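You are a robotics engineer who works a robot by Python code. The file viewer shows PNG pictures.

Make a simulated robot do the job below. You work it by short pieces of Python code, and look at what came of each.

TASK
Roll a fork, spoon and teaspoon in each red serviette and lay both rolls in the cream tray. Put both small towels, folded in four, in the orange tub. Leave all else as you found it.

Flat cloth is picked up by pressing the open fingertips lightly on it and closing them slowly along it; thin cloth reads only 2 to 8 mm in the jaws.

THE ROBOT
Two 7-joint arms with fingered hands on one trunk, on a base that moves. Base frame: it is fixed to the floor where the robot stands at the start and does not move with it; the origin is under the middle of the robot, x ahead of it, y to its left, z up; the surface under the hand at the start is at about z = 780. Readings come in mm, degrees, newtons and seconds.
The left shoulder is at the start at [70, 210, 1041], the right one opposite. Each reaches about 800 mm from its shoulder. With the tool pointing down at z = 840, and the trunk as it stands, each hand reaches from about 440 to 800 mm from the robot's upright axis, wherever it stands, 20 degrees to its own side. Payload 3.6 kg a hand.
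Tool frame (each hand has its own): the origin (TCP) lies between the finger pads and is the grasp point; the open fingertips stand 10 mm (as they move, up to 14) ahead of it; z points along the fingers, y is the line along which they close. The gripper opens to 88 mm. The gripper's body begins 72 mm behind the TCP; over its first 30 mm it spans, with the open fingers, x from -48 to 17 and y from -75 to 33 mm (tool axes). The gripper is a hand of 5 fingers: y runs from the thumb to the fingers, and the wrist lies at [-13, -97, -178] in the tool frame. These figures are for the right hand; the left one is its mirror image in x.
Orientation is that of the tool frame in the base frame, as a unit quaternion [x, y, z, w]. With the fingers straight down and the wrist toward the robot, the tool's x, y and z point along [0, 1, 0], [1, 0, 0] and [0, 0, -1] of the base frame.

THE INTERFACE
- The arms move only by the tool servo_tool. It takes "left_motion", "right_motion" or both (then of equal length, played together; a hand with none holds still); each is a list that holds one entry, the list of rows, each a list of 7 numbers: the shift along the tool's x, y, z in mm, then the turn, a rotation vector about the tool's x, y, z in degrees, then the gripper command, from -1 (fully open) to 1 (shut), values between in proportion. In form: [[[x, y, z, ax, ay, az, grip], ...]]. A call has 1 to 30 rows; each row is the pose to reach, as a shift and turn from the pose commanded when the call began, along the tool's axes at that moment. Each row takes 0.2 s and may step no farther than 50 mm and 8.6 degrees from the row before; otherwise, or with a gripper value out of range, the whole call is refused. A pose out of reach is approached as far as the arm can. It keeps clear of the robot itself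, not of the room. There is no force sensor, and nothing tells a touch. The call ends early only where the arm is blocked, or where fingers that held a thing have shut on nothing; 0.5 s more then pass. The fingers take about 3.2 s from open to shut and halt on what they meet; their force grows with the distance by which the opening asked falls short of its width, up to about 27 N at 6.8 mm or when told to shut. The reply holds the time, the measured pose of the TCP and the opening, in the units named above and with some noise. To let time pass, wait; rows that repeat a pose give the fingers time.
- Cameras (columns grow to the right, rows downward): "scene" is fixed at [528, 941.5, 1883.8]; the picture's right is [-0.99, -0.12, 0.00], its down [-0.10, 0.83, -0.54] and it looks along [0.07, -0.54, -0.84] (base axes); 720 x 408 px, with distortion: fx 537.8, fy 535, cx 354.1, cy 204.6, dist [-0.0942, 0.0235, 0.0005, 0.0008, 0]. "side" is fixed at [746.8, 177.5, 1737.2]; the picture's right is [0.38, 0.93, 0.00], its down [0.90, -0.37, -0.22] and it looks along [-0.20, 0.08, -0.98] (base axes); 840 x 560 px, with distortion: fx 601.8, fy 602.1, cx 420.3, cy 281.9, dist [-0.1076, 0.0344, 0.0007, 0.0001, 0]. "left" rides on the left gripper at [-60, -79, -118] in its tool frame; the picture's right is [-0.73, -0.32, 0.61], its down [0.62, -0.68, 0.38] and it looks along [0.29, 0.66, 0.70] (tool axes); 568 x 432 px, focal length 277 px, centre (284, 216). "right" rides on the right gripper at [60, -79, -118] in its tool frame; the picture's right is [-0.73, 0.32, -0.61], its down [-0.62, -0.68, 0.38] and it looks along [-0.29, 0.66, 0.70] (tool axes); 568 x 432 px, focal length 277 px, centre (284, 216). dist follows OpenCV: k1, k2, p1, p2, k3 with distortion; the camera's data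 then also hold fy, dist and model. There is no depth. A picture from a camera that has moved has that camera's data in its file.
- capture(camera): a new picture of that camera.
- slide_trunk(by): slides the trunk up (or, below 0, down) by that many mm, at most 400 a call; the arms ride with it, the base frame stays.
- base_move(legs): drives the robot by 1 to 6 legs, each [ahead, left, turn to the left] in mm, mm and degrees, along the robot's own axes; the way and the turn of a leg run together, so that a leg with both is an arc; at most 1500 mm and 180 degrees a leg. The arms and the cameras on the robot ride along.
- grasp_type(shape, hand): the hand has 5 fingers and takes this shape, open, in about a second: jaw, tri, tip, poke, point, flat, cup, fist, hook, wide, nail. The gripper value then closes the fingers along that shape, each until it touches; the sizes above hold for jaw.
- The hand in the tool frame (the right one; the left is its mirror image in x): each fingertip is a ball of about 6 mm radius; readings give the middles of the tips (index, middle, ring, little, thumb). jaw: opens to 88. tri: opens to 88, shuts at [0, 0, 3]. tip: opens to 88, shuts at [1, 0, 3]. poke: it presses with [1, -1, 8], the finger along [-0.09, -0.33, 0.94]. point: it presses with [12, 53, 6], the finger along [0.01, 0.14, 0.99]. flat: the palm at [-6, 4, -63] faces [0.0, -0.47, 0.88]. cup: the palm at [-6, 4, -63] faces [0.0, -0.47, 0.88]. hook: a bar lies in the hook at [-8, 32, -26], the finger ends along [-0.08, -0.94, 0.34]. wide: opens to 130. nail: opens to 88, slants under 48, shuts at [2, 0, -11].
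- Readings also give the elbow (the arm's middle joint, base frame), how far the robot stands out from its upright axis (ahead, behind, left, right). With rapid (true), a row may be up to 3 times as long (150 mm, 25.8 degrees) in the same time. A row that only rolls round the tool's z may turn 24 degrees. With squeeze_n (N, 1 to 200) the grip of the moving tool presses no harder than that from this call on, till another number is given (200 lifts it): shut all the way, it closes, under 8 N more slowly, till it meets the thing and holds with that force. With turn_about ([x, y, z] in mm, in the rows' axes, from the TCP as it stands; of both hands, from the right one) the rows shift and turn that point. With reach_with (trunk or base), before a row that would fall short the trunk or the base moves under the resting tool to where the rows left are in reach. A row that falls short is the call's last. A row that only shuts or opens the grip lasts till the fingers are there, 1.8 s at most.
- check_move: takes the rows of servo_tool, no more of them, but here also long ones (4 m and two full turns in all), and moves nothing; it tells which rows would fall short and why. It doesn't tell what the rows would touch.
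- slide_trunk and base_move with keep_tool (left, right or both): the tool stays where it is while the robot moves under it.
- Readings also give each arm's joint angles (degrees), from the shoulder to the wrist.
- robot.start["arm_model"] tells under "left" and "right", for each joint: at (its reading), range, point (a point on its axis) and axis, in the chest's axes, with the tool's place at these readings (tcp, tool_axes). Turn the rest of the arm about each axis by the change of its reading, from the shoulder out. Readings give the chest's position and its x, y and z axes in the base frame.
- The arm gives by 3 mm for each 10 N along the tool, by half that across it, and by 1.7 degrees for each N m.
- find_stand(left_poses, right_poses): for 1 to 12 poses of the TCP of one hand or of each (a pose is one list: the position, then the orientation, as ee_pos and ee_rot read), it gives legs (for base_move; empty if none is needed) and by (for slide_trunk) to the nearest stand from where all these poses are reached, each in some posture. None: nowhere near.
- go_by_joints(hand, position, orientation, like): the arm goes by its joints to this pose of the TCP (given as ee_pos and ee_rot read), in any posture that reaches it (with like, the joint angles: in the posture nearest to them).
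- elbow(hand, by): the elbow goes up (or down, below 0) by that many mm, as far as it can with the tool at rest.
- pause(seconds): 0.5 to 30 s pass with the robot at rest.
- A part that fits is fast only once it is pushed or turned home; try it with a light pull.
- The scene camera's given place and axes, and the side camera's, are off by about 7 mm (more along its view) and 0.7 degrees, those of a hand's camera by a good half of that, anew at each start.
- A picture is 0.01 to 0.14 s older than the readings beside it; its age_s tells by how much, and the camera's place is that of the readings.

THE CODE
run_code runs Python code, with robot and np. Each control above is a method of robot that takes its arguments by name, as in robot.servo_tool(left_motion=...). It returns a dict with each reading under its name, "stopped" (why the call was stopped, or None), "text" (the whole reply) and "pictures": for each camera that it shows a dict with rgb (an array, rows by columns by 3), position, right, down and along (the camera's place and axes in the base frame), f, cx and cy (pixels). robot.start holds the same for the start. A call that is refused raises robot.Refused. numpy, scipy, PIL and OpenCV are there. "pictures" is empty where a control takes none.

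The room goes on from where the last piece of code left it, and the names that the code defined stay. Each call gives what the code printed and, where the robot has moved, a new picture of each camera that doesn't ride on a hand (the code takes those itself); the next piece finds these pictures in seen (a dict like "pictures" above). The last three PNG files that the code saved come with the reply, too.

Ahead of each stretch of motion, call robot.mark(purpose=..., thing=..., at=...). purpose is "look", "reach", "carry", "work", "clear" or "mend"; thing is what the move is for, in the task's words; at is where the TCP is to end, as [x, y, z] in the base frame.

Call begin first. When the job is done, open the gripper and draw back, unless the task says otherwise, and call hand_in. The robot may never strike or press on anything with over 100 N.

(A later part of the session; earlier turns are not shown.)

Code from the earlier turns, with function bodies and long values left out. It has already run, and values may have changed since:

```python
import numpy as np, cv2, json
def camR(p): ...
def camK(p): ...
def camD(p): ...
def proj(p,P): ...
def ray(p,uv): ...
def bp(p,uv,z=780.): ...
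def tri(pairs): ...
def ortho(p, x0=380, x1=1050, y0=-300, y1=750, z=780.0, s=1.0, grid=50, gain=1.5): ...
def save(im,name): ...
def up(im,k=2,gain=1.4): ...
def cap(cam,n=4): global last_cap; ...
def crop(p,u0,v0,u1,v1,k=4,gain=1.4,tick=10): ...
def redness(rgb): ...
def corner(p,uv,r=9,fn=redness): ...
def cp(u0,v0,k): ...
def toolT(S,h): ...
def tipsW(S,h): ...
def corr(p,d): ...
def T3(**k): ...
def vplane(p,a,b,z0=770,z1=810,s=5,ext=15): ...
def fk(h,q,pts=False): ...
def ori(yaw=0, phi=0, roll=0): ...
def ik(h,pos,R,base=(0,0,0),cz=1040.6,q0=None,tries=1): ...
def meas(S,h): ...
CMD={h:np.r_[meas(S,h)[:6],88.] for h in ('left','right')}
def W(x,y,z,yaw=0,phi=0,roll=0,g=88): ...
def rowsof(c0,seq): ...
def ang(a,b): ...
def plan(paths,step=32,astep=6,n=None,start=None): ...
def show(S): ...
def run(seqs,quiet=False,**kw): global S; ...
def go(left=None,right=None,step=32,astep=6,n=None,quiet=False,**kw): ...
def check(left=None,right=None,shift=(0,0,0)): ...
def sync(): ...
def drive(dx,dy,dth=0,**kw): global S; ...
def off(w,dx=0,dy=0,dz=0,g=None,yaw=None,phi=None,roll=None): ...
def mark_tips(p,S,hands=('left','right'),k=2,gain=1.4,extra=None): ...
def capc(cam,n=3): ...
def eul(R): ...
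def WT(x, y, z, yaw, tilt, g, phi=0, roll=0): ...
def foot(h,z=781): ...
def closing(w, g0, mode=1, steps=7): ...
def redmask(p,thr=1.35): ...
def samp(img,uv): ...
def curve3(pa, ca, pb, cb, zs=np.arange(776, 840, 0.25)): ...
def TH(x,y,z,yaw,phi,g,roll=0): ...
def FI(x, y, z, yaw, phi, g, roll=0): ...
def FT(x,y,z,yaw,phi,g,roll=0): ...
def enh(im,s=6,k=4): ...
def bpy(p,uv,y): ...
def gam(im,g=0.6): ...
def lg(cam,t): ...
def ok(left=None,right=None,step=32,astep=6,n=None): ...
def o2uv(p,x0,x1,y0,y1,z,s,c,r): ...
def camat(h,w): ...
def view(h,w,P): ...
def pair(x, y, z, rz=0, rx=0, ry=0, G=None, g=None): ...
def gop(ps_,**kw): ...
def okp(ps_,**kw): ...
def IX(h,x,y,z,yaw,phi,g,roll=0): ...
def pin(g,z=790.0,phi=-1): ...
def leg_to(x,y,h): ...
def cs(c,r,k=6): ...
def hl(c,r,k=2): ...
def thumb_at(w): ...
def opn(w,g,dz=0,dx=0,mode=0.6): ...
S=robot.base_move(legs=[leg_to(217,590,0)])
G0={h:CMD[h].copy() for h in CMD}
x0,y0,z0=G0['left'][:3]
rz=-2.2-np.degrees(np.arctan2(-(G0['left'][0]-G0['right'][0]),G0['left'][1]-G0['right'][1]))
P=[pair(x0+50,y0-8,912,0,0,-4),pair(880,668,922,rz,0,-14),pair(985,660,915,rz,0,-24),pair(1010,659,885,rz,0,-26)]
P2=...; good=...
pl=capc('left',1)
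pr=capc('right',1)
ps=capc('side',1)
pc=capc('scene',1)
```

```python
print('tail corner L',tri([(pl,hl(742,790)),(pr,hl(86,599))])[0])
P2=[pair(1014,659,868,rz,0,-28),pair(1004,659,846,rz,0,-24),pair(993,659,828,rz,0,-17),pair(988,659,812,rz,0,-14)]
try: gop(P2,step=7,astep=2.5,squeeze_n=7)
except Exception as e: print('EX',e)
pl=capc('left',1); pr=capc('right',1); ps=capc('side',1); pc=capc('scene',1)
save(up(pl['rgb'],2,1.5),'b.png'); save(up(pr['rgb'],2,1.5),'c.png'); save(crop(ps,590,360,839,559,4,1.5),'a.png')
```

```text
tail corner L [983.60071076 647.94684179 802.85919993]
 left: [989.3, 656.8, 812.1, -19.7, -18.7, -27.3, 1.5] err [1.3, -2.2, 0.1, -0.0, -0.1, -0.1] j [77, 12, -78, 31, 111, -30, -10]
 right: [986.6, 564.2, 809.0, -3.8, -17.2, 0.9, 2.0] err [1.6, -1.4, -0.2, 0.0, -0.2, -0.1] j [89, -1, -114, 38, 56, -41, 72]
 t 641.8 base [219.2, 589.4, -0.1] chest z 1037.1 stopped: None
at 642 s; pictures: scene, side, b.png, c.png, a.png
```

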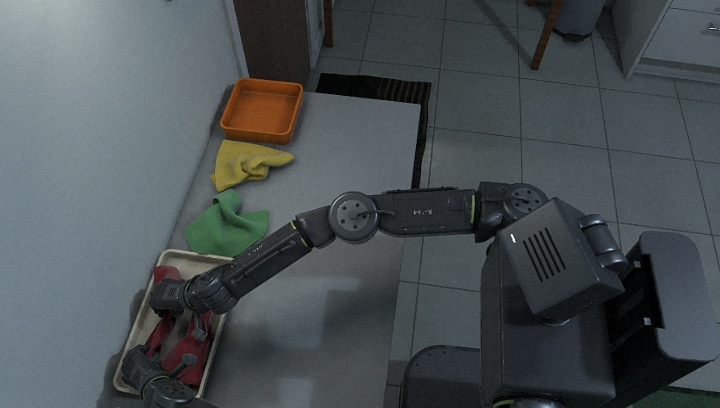

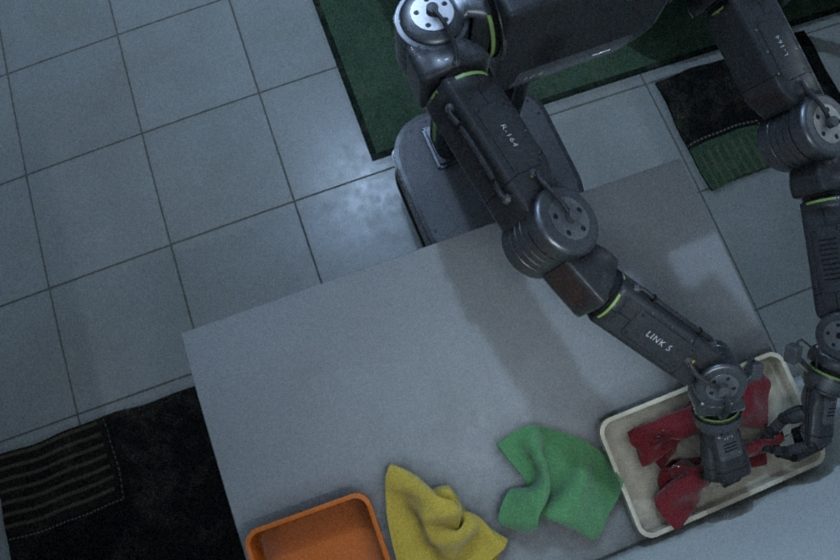

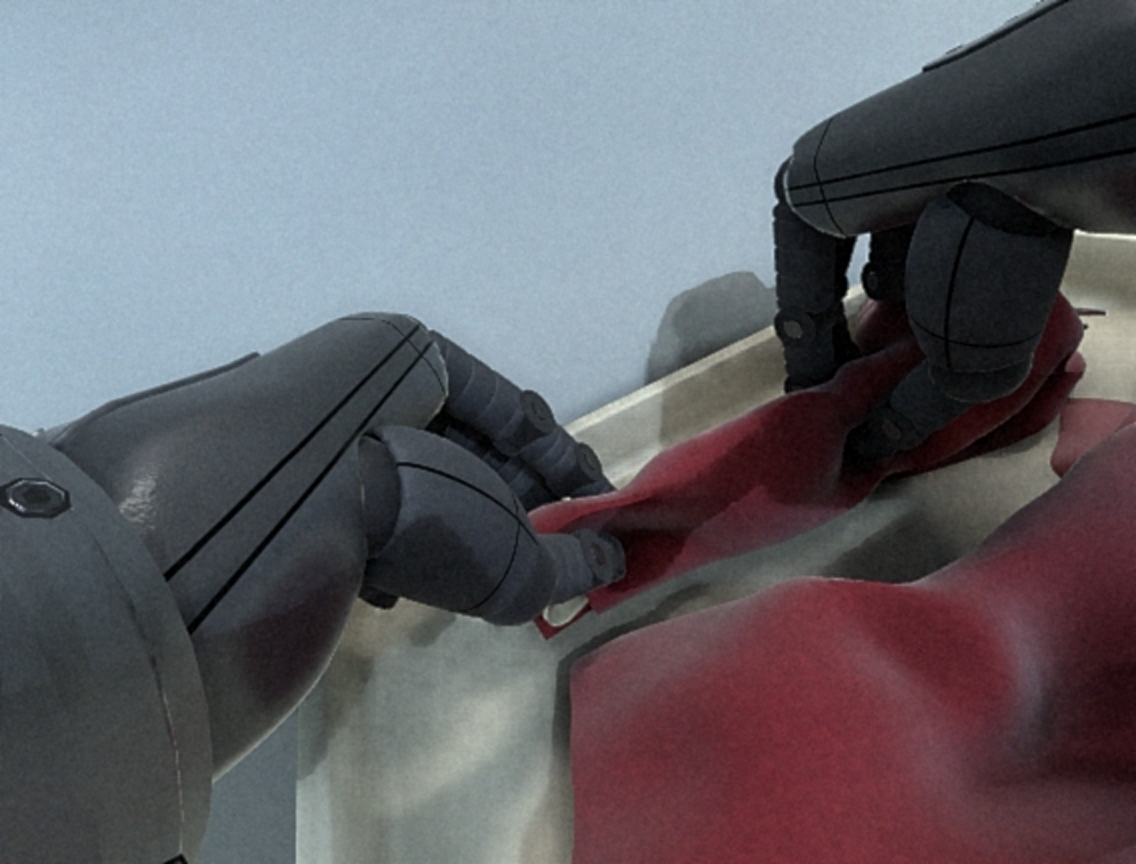

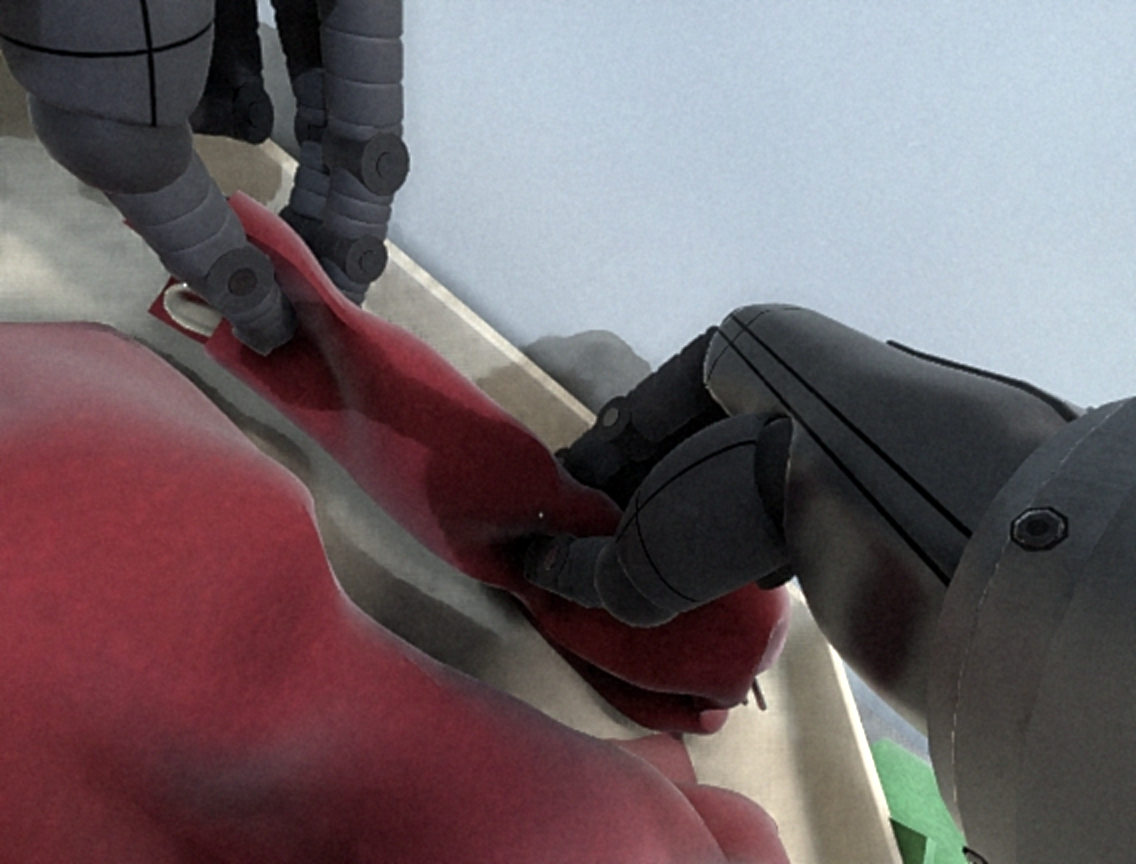

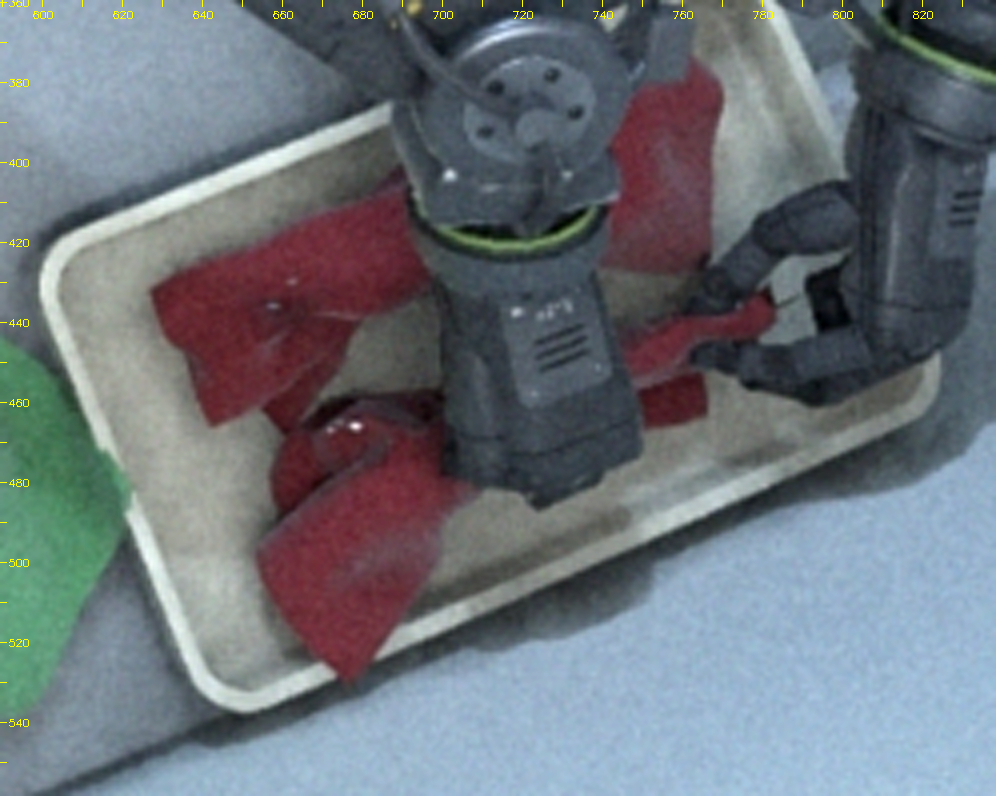

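```python
try: gop([pair(986,659,804.5,rz,0,-13)],step=4,squeeze_n=7)
except Exception as e: print('EX',e)
robot.mark(purpose='clear',thing='second roll',at=[960,545,880])
wl=CMD['left'].copy(); wr=CMD['right'].copy()
L=[off(wl,g=10),off(wl,g=18),off(wl,g=26,dx=1),off(wl,g=34,dx=2,dz=1),off(wl,g=40,dx=2,dz=5),off(wl,g=44,dx=1,dz=14),off(wl,g=44,dx=-2,dz=28),off(wl,g=44,dx=-8,dz=45)]
Rr=[off(wr,g=10),off(wr,g=18),off(wr,g=27,dx=1),off(wr,g=36,dx=2,dz=1),off(wr,g=44,dx=2,dz=5),off(wr,g=50,dx=1,dz=14),off(wr,g=50,dx=-2,dz=28),off(wr,g=50,dx=-8,dz=45)]
run({'left':np.array(L),'right':np.array(Rr)})
pl=capc('left',2); pr=capc('right',2); ps=capc('side',2)
save(up(pl['rgb'],2,1.5),'b.png'); save(up(pr['rgb'],2,1.5),'c.png'); save(crop(ps,590,360,839,559,4,1.5),'a.png')
```

```text
left: [986.9, 656.6, 805.8, -19.2, -17.6, -27.6, 1.5] err [0.9, -2.4, 1.3, -0.0, -0.0, 0.0] j [76, 12, -78, 30, 111, -30, -10]
 right: [984.2, 564.3, 802.7, -3.8, -16.1, 1.2, 2.0] err [1.2, -1.3, 1.0, 0.1, -0.0, 0.3] j [88, -1, -114, 38, 57, -41, 71]
 t 646.4 base [219.3, 589.4, -0.1] chest z 1037.2 stopped: None
 left: [978.2, 657.2, 850.6, -19.2, -17.6, -27.4, 42.3] err [0.2, -1.8, 1.1, -0.0, -0.1, 0.1] j [83, 19, -88, 43, 109, -28, 5]
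 right: [975.3, 563.5, 846.9, -3.7, -16.1, 1.3, 50.7] err [0.3, -2.1, 0.2, 0.1, -0.1, 0.3] j [92, 4, -107, 48, 54, -48, 70]
 t 649.6 base [219.2, 589.4, -0.1] chest z 1036.7 stopped: None
at 650 s; pictures: scene, side, b.png, c.png, a.png
```

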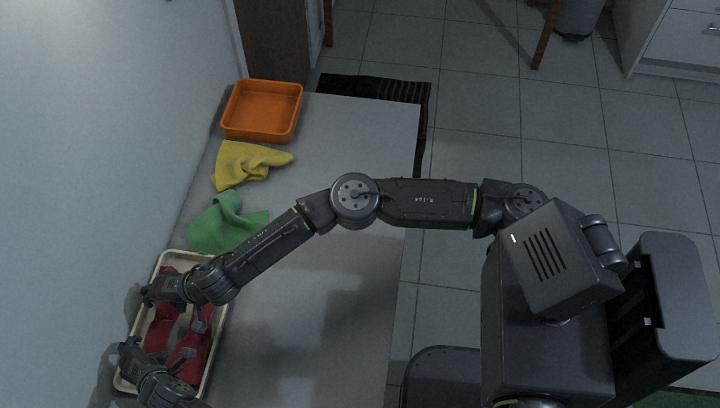

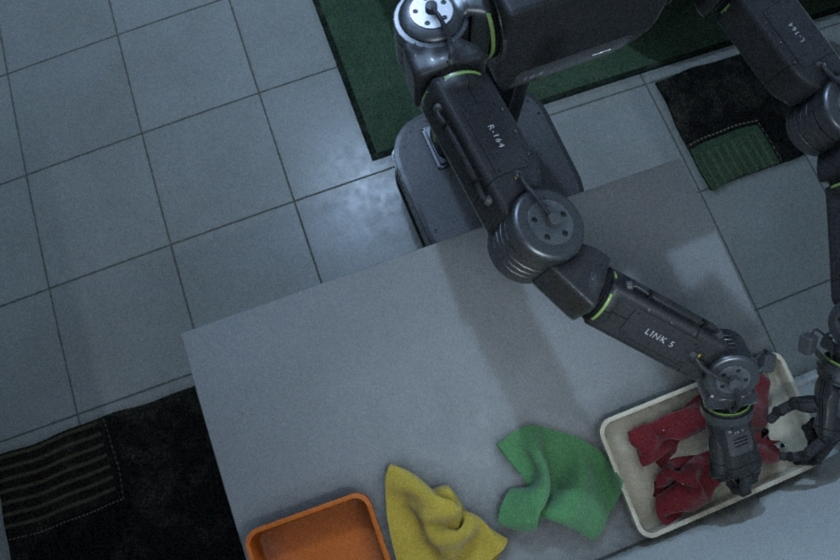

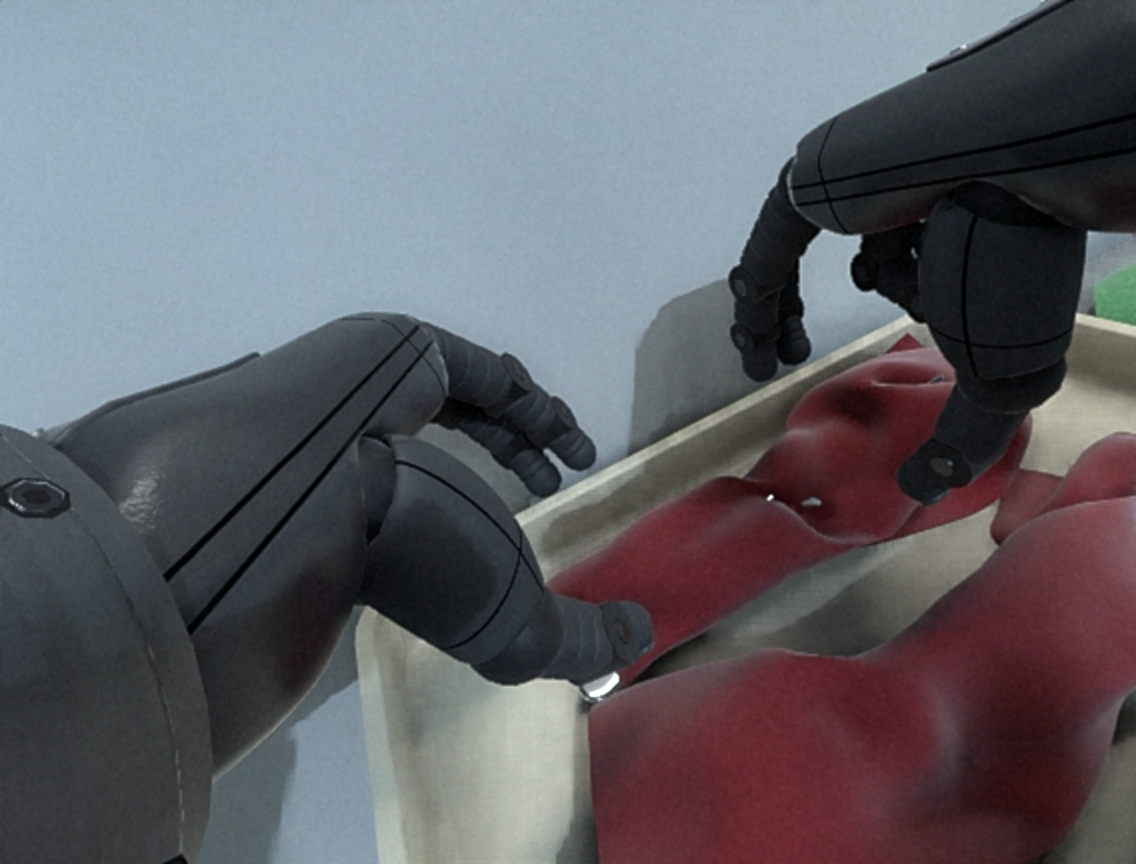

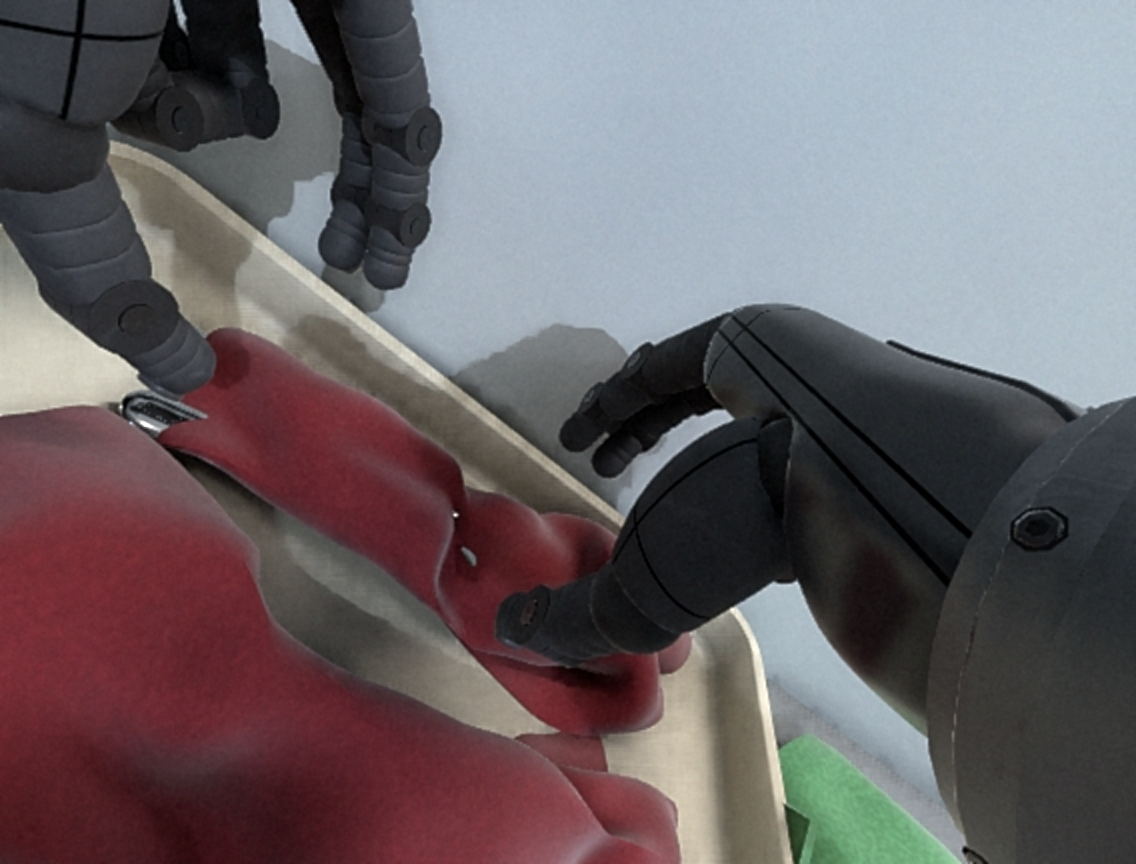

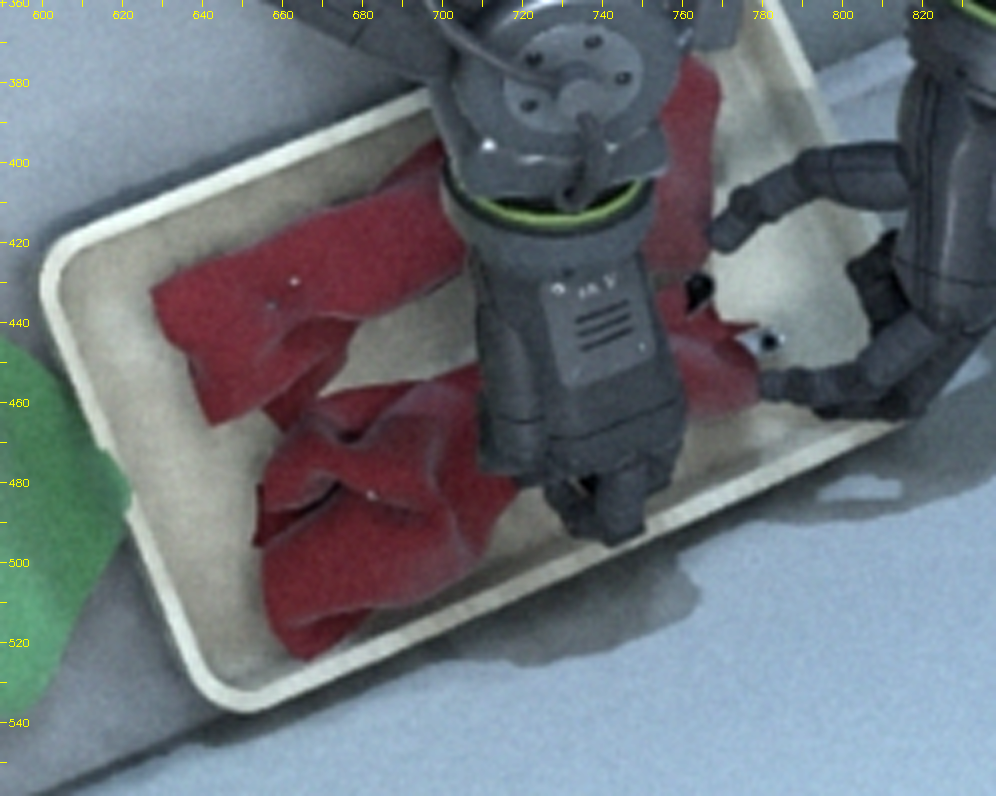

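```python
robot.mark(purpose='clear',thing='second roll',at=[760,440,900])
L=[W(950,665,890,-22,-15,-22,44),W(860,690,905,-30,-8,-10,44)]; Rr=[W(950,550,885,2,-14,1,46),W(850,500,905,20,-8,0,44)]
if ok(left=L,right=Rr,step=28): go(left=L,right=Rr,step=28)
pl=capc('left',2); pr=capc('right',2); ps=capc('side',3); pc=capc('scene',3)
save(ortho(ps,850,1080,400,770,795,3,50,1.4),'a.png');save(up(pl['rgb'],2,1.5),'b.png'); save(up(pr['rgb'],2,1.5),'c.png')
```

```text
left: [860.6, 688.4, 906.3, -29.8, -8.1, -9.7, 42.3] err [0.6, -1.6, 1.3, 0.2, -0.1, 0.3] j [101, 38, -102, 84, 94, -40, 21]
 right: [850.9, 497.6, 904.7, 19.8, -8.0, 0.2, 44.5] err [0.9, -2.4, -0.3, -0.2, -0.0, 0.2] j [105, 35, -105, 92, 69, -49, 49]
 t 652.6 base [219.2, 589.4, -0.1] chest z 1036.3 stopped: None
at 653 s; pictures: scene, side, a.png, b.png, c.png
```

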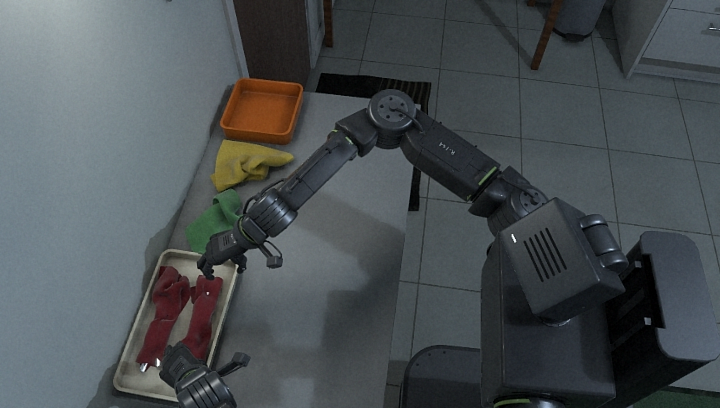

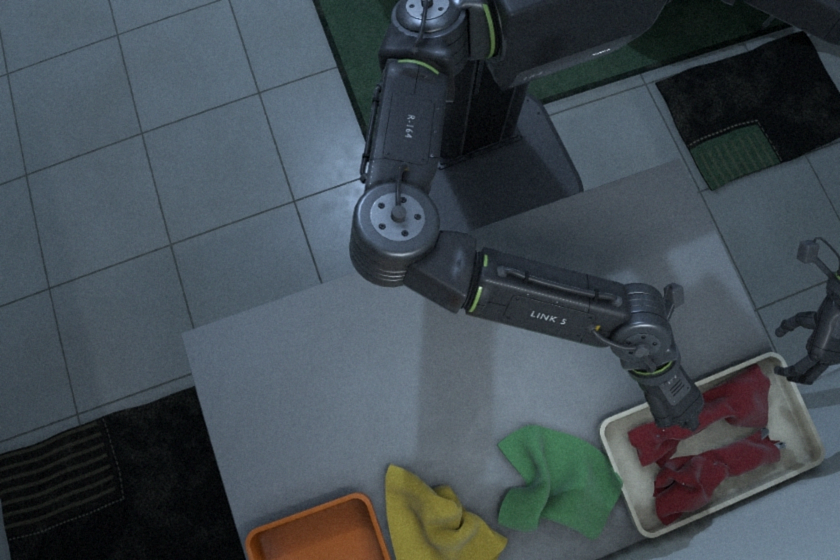

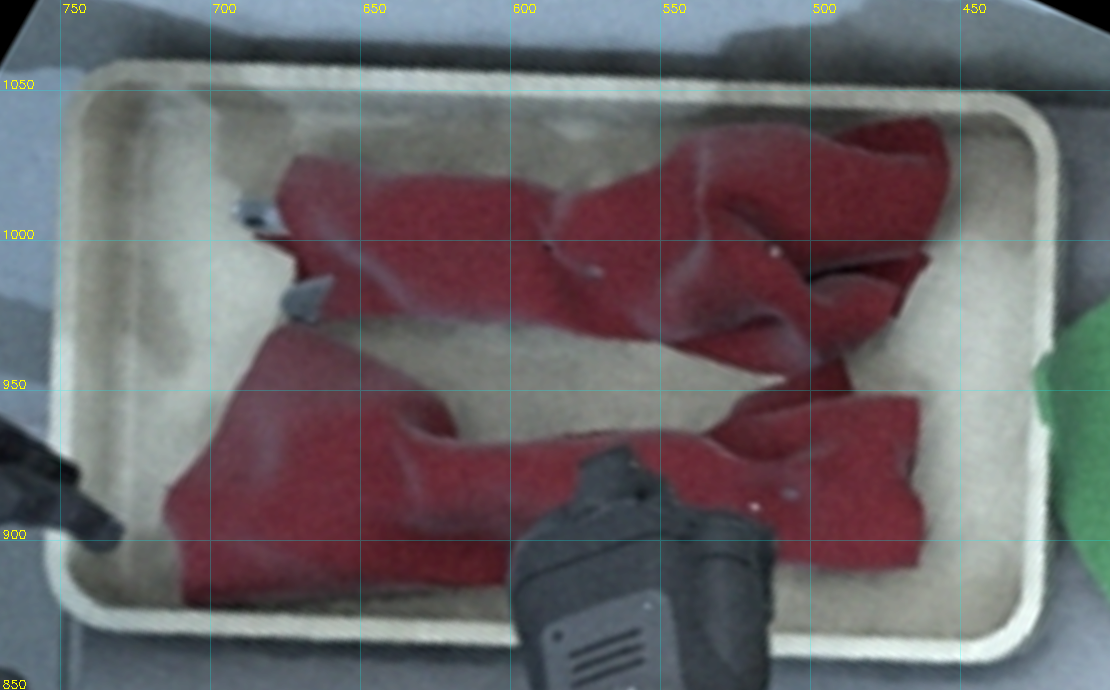

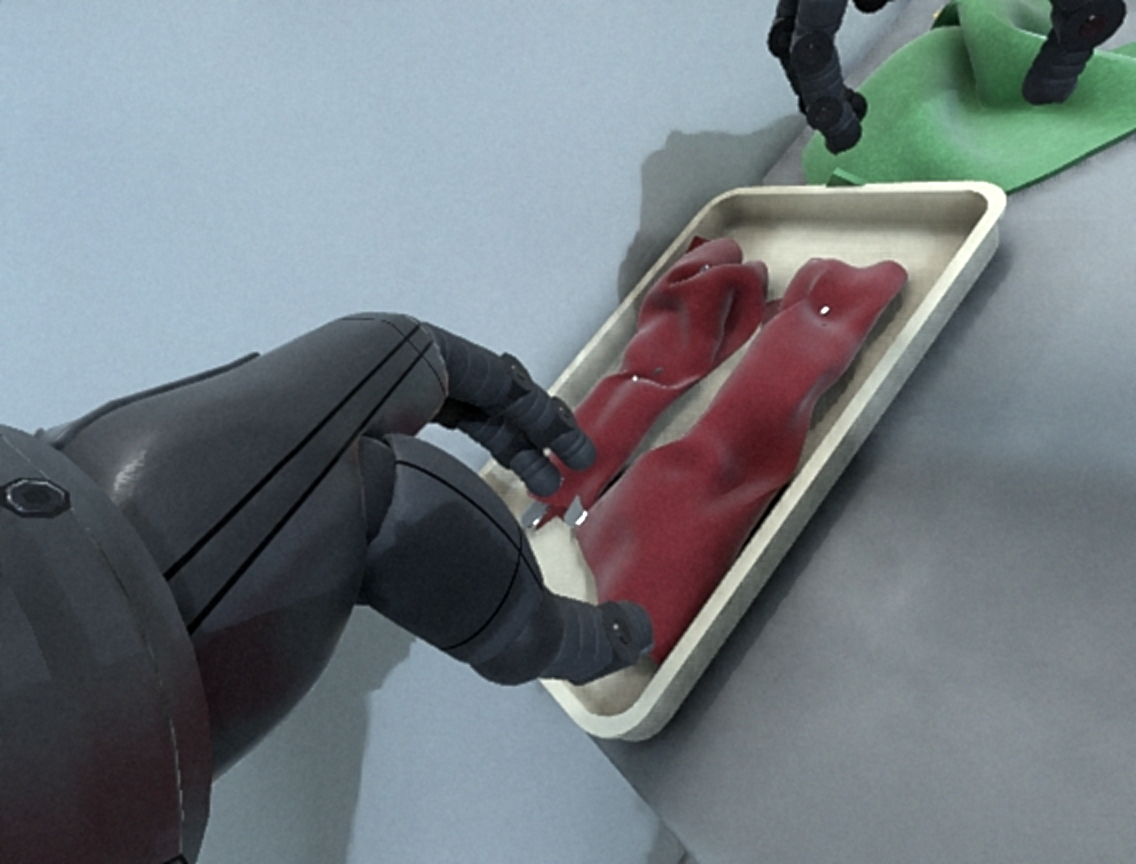

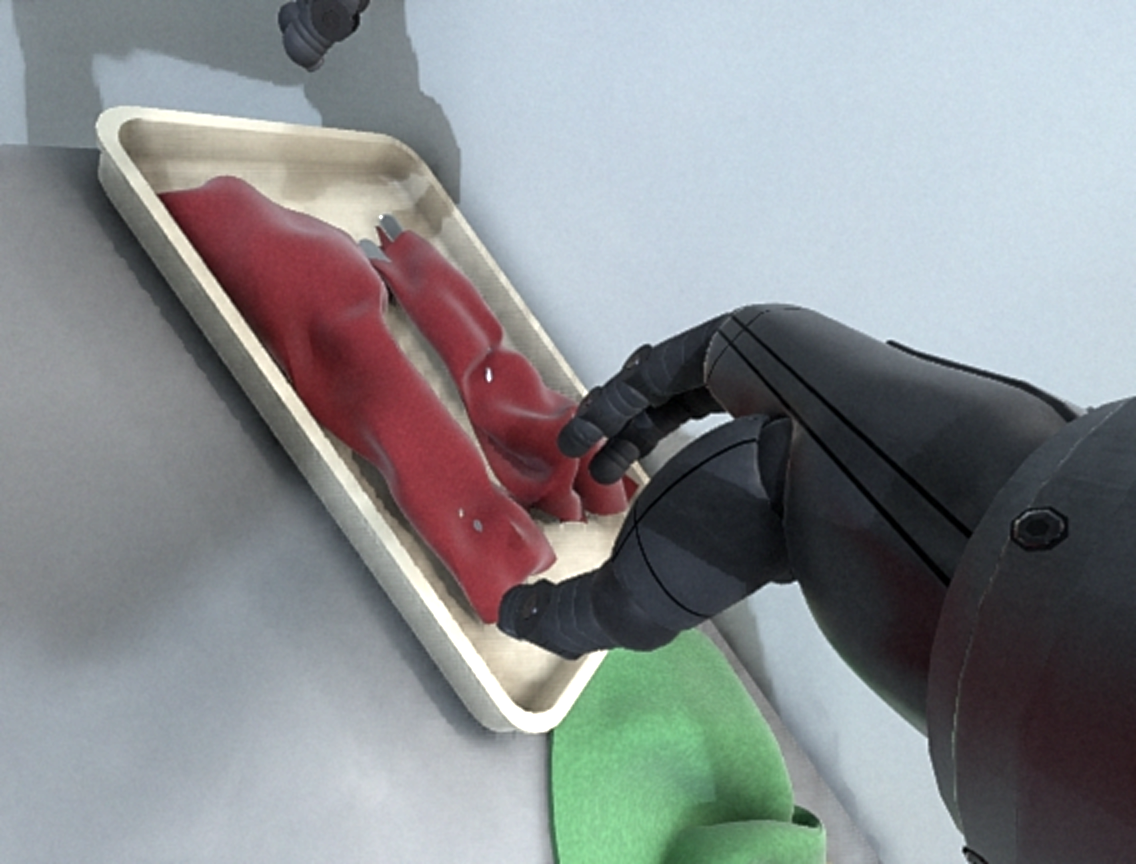

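```python
robot.mark(purpose='work',thing='loose head ends of both rolls',at=[948,662,796])
L1=[W(935,640,860,-28,-6,-6,10),W(961,624,825,-28,-5,-4,0),W(961,624,796.5,-28,-5,-4,0)]
R1=[W(925,510,862,16,-5,0,10),W(948,516,825,15,-4,0,0),W(948,516,796,15,-4,0,0)]
L2=[W(951,645,796.5,-28,-5,-4,0),W(947,664,797,-28,-5,-4,0)]; R2=[W(957,514,796,15,-4,0,0),W(965,511,796,15,-4,0,0)]
if ok(left=L1+L2,right=R1+R2,step=16):
    go(left=L1[:2],right=R1[:2],step=18,squeeze_n=5,quiet=True)
    go(left=L1[2:],right=R1[2:],step=8)
    pl0=capc('left',1)
    go(left=L2,right=R2,step=6)
pl=capc('left',2); pr=capc('right',2); ps=capc('side',2)
save(ortho(ps,850,1080,400,770,795,3,50,1.4),'a.png');save(up(pl['rgb'],2,1.5),'b.png'); save(up(pr['rgb'],2,1.5),'c.png')
```

```text
left: [961.7, 622.6, 796.6, -28.1, -4.8, -4.2, 0.0] err [0.7, -1.4, 0.1, -0.1, 0.2, -0.2] j [84, 3, -94, 26, 101, -41, -8]
 right: [948.7, 514.3, 795.8, 15.2, -4.0, 0.2, 0.0] err [0.7, -1.7, -0.2, 0.2, -0.0, 0.2] j [88, 14, -103, 49, 78, -41, 30]
 t 657.2 base [219.2, 589.4, -0.1] chest z 1037.4 stopped: None
 left: [946.7, 662.6, 797.3, -28.1, -4.9, -4.3, 0.0] err [-0.3, -1.4, 0.3, -0.1, 0.1, -0.3] j [87, 15, -101, 44, 100, -38, 0]
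 right: [966.5, 508.9, 795.7, 15.1, -4.0, 0.2, 0.0] err [1.5, -2.1, -0.3, 0.1, -0.0, 0.2] j [86, 10, -99, 38, 82, -41, 20]
 t 659.6 base [219.2, 589.4, -0.1] chest z 1036.4 stopped: None
at 660 s; pictures: scene, side, a.png, b.png, c.png
```

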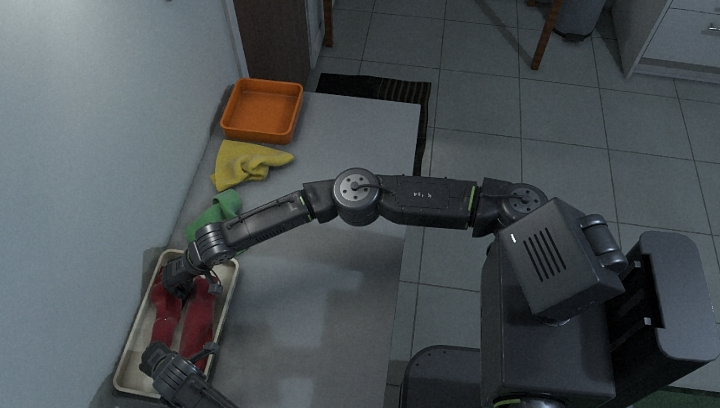

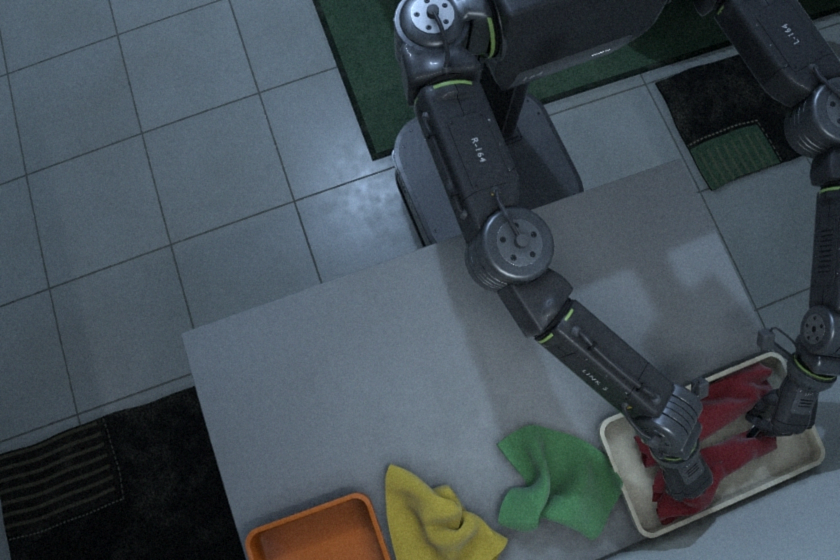

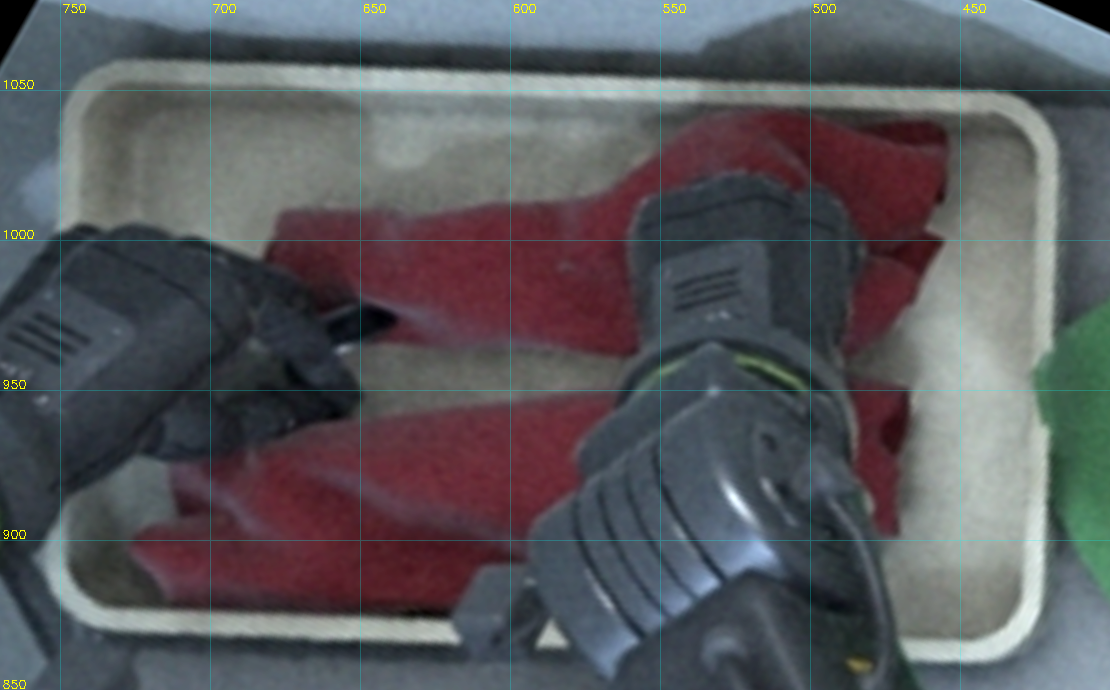

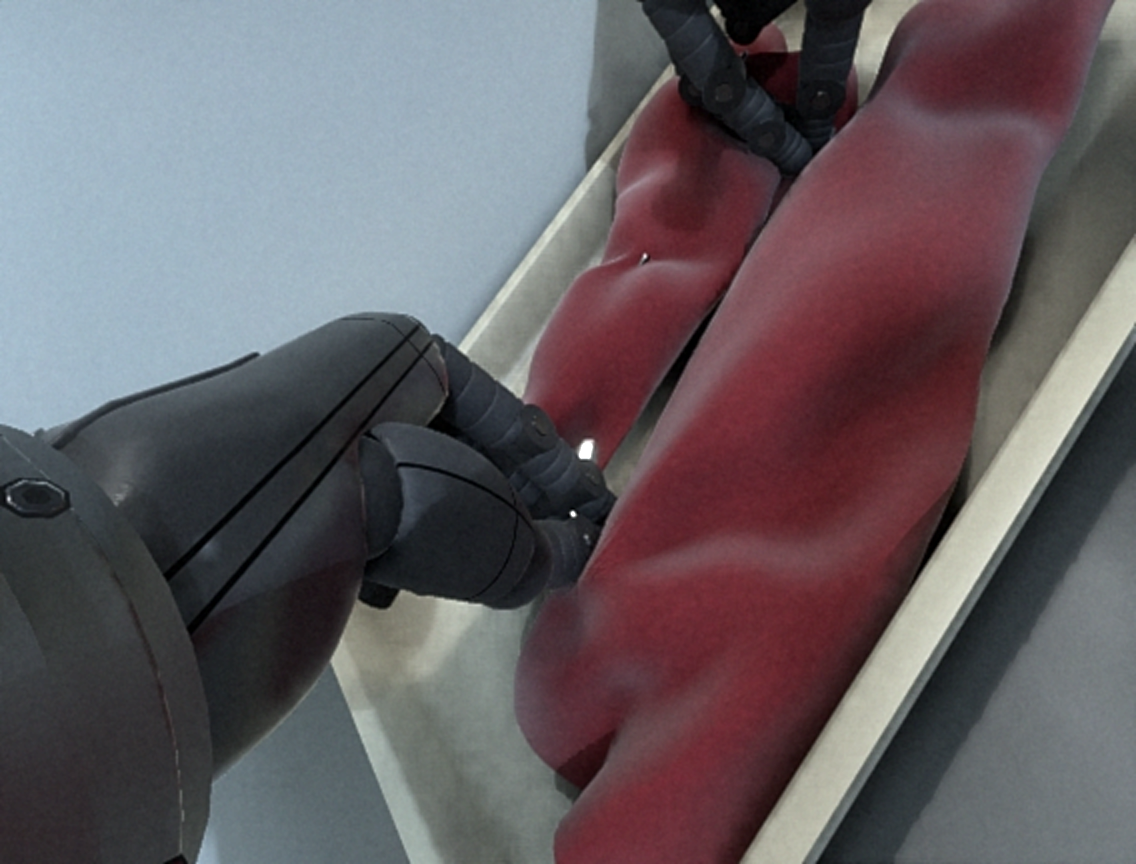

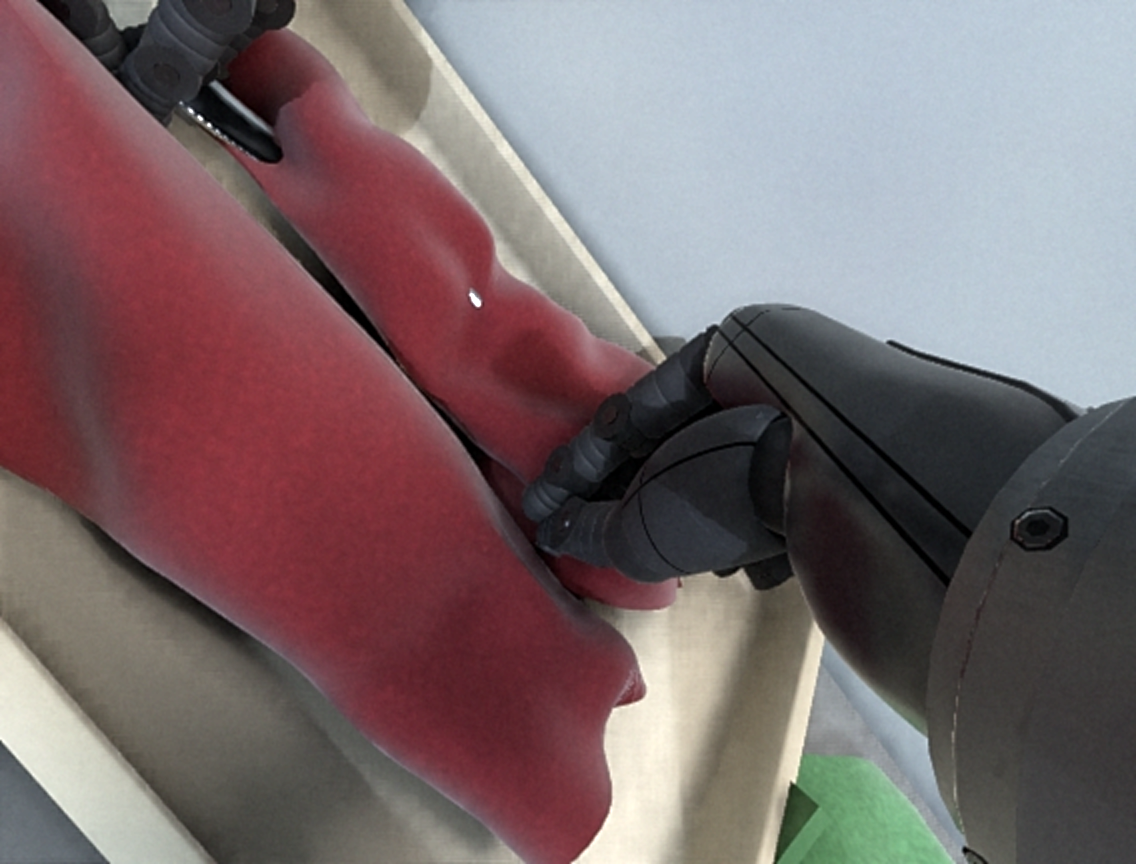

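```python
robot.mark(purpose='clear',thing='both rolls',at=[850,470,905])
wl=CMD['left'].copy(); wr=CMD['right'].copy()
go(left=[off(wl,dz=12,dx=1),off(wl,dz=40,dx=1)],right=[off(wr,dz=12,dx=-1),off(wr,dz=40,dx=-2)],step=8,quiet=True)
go(left=[W(920,675,875,-28,-5,-4,10),W(840,690,905,-30,-5,-4,30)],right=[W(930,490,875,16,-4,0,10),W(840,440,905,20,-5,0,30)],step=28)
pl=capc('left',2); pr=capc('right',2); ps=capc('side',3); pc=capc('scene',3)
save(ortho(ps,850,1080,400,770,795,3,50,1.4),'a.png');save(up(pl['rgb'],2,1.5),'b.png'); save(up(pr['rgb'],2,1.5),'c.png')
```

```text
left: [840.2, 687.5, 904.9, -29.8, -4.9, -4.2, 29.2] err [0.2, -2.5, -0.1, 0.2, 0.1, -0.2] j [105, 38, -106, 89, 88, -44, 28]
 right: [840.5, 438.0, 905.1, 19.9, -5.1, 0.1, 31.5] err [0.5, -2.0, 0.1, -0.1, -0.1, 0.1] j [105, 44, -104, 94, 75, -50, 39]
 t 665.0 base [219.2, 589.4, -0.1] chest z 1036.9 stopped: None
at 665 s; pictures: scene, side, a.png, b.png, c.png
```

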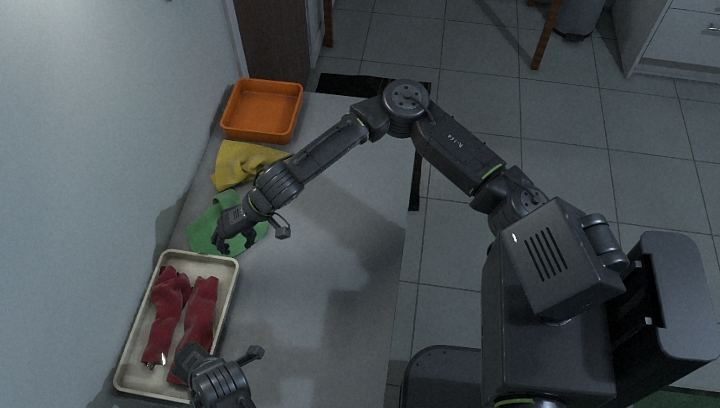

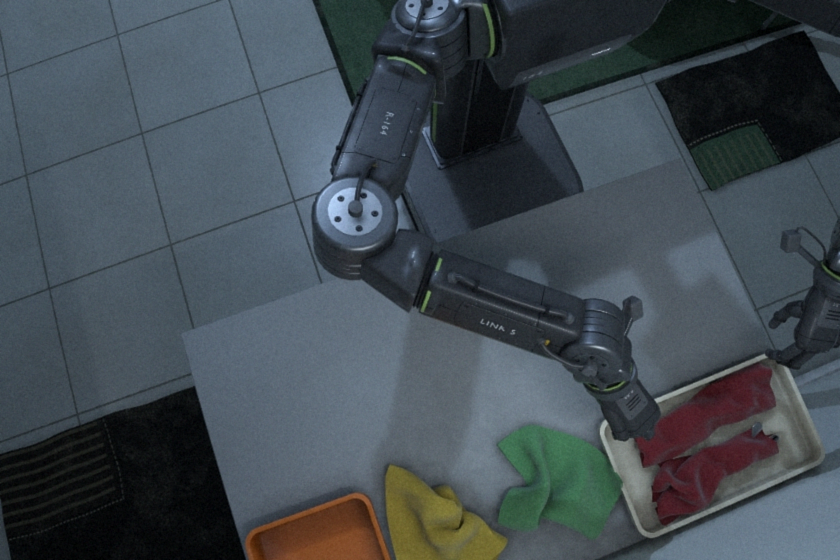

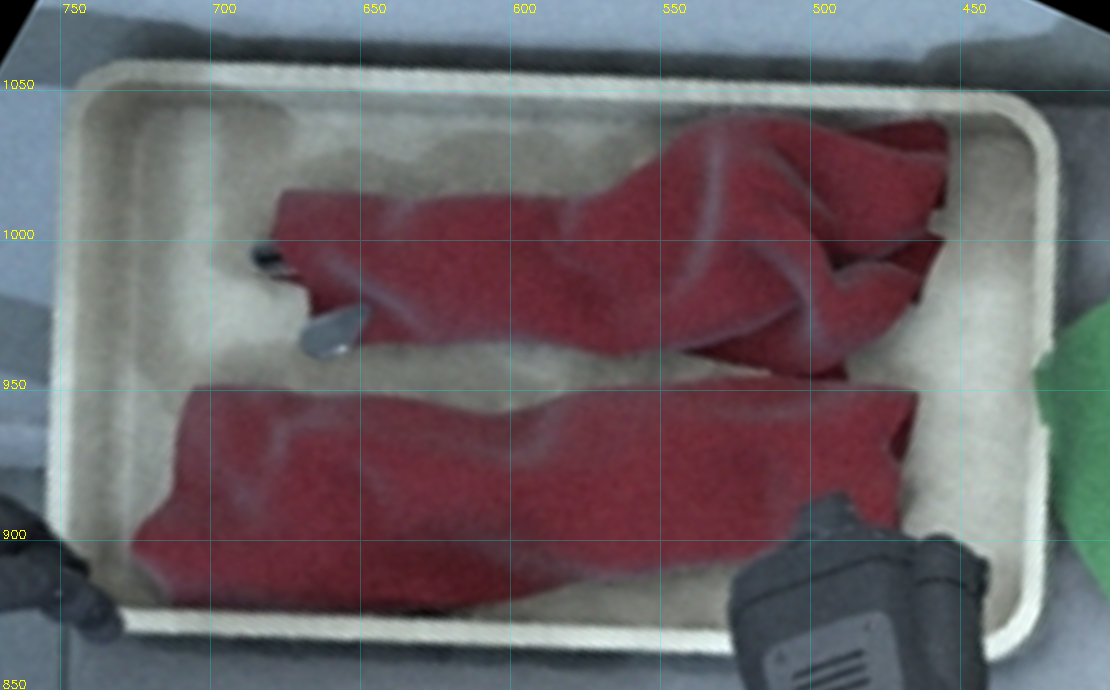

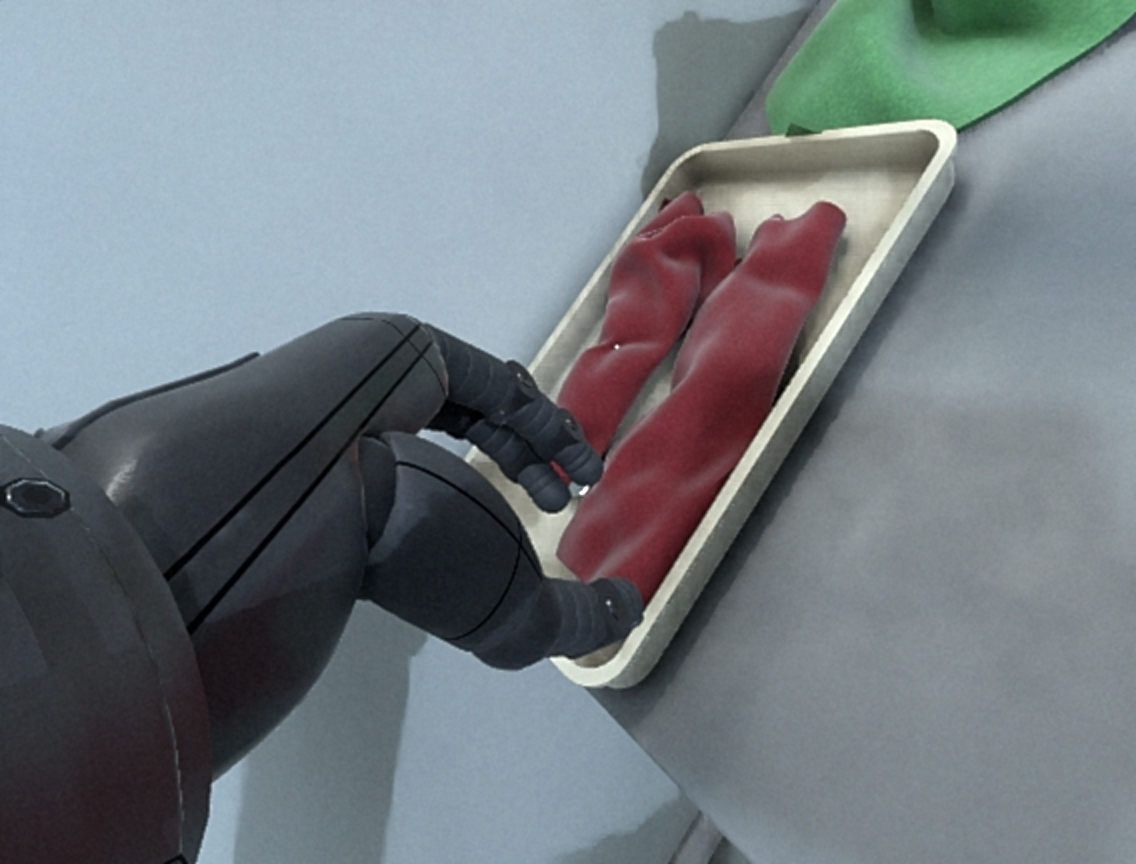

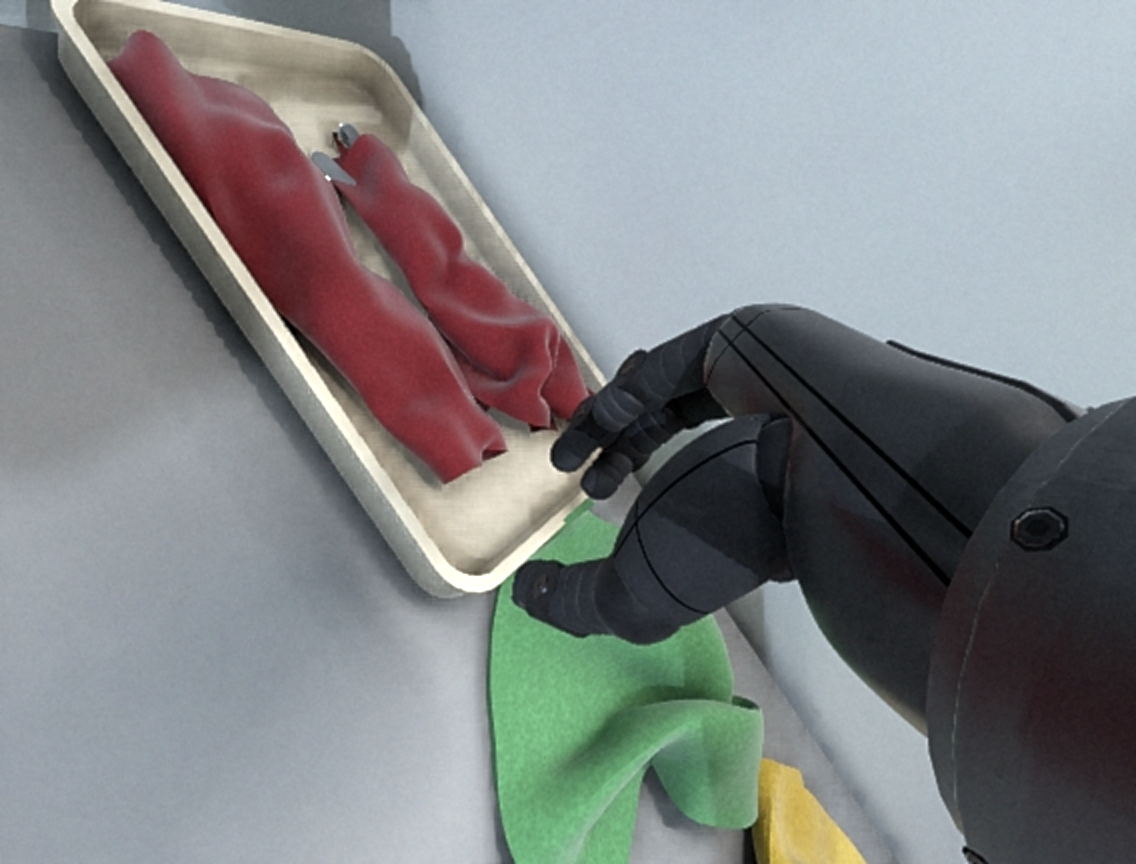

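```python
ps=capc('side',6); pc=capc('scene',6)
save(crop(ps,370,410,640,559,4.4,1.5),'a.png')
save(crop(pc,170,125,310,265,7,1.7),'b.png')
save(ortho(ps,770,1050,30,450,783,2.7,50,1.5),'c.png')
```

```text
at 665 s; pictures: a.png, b.png, c.png
```

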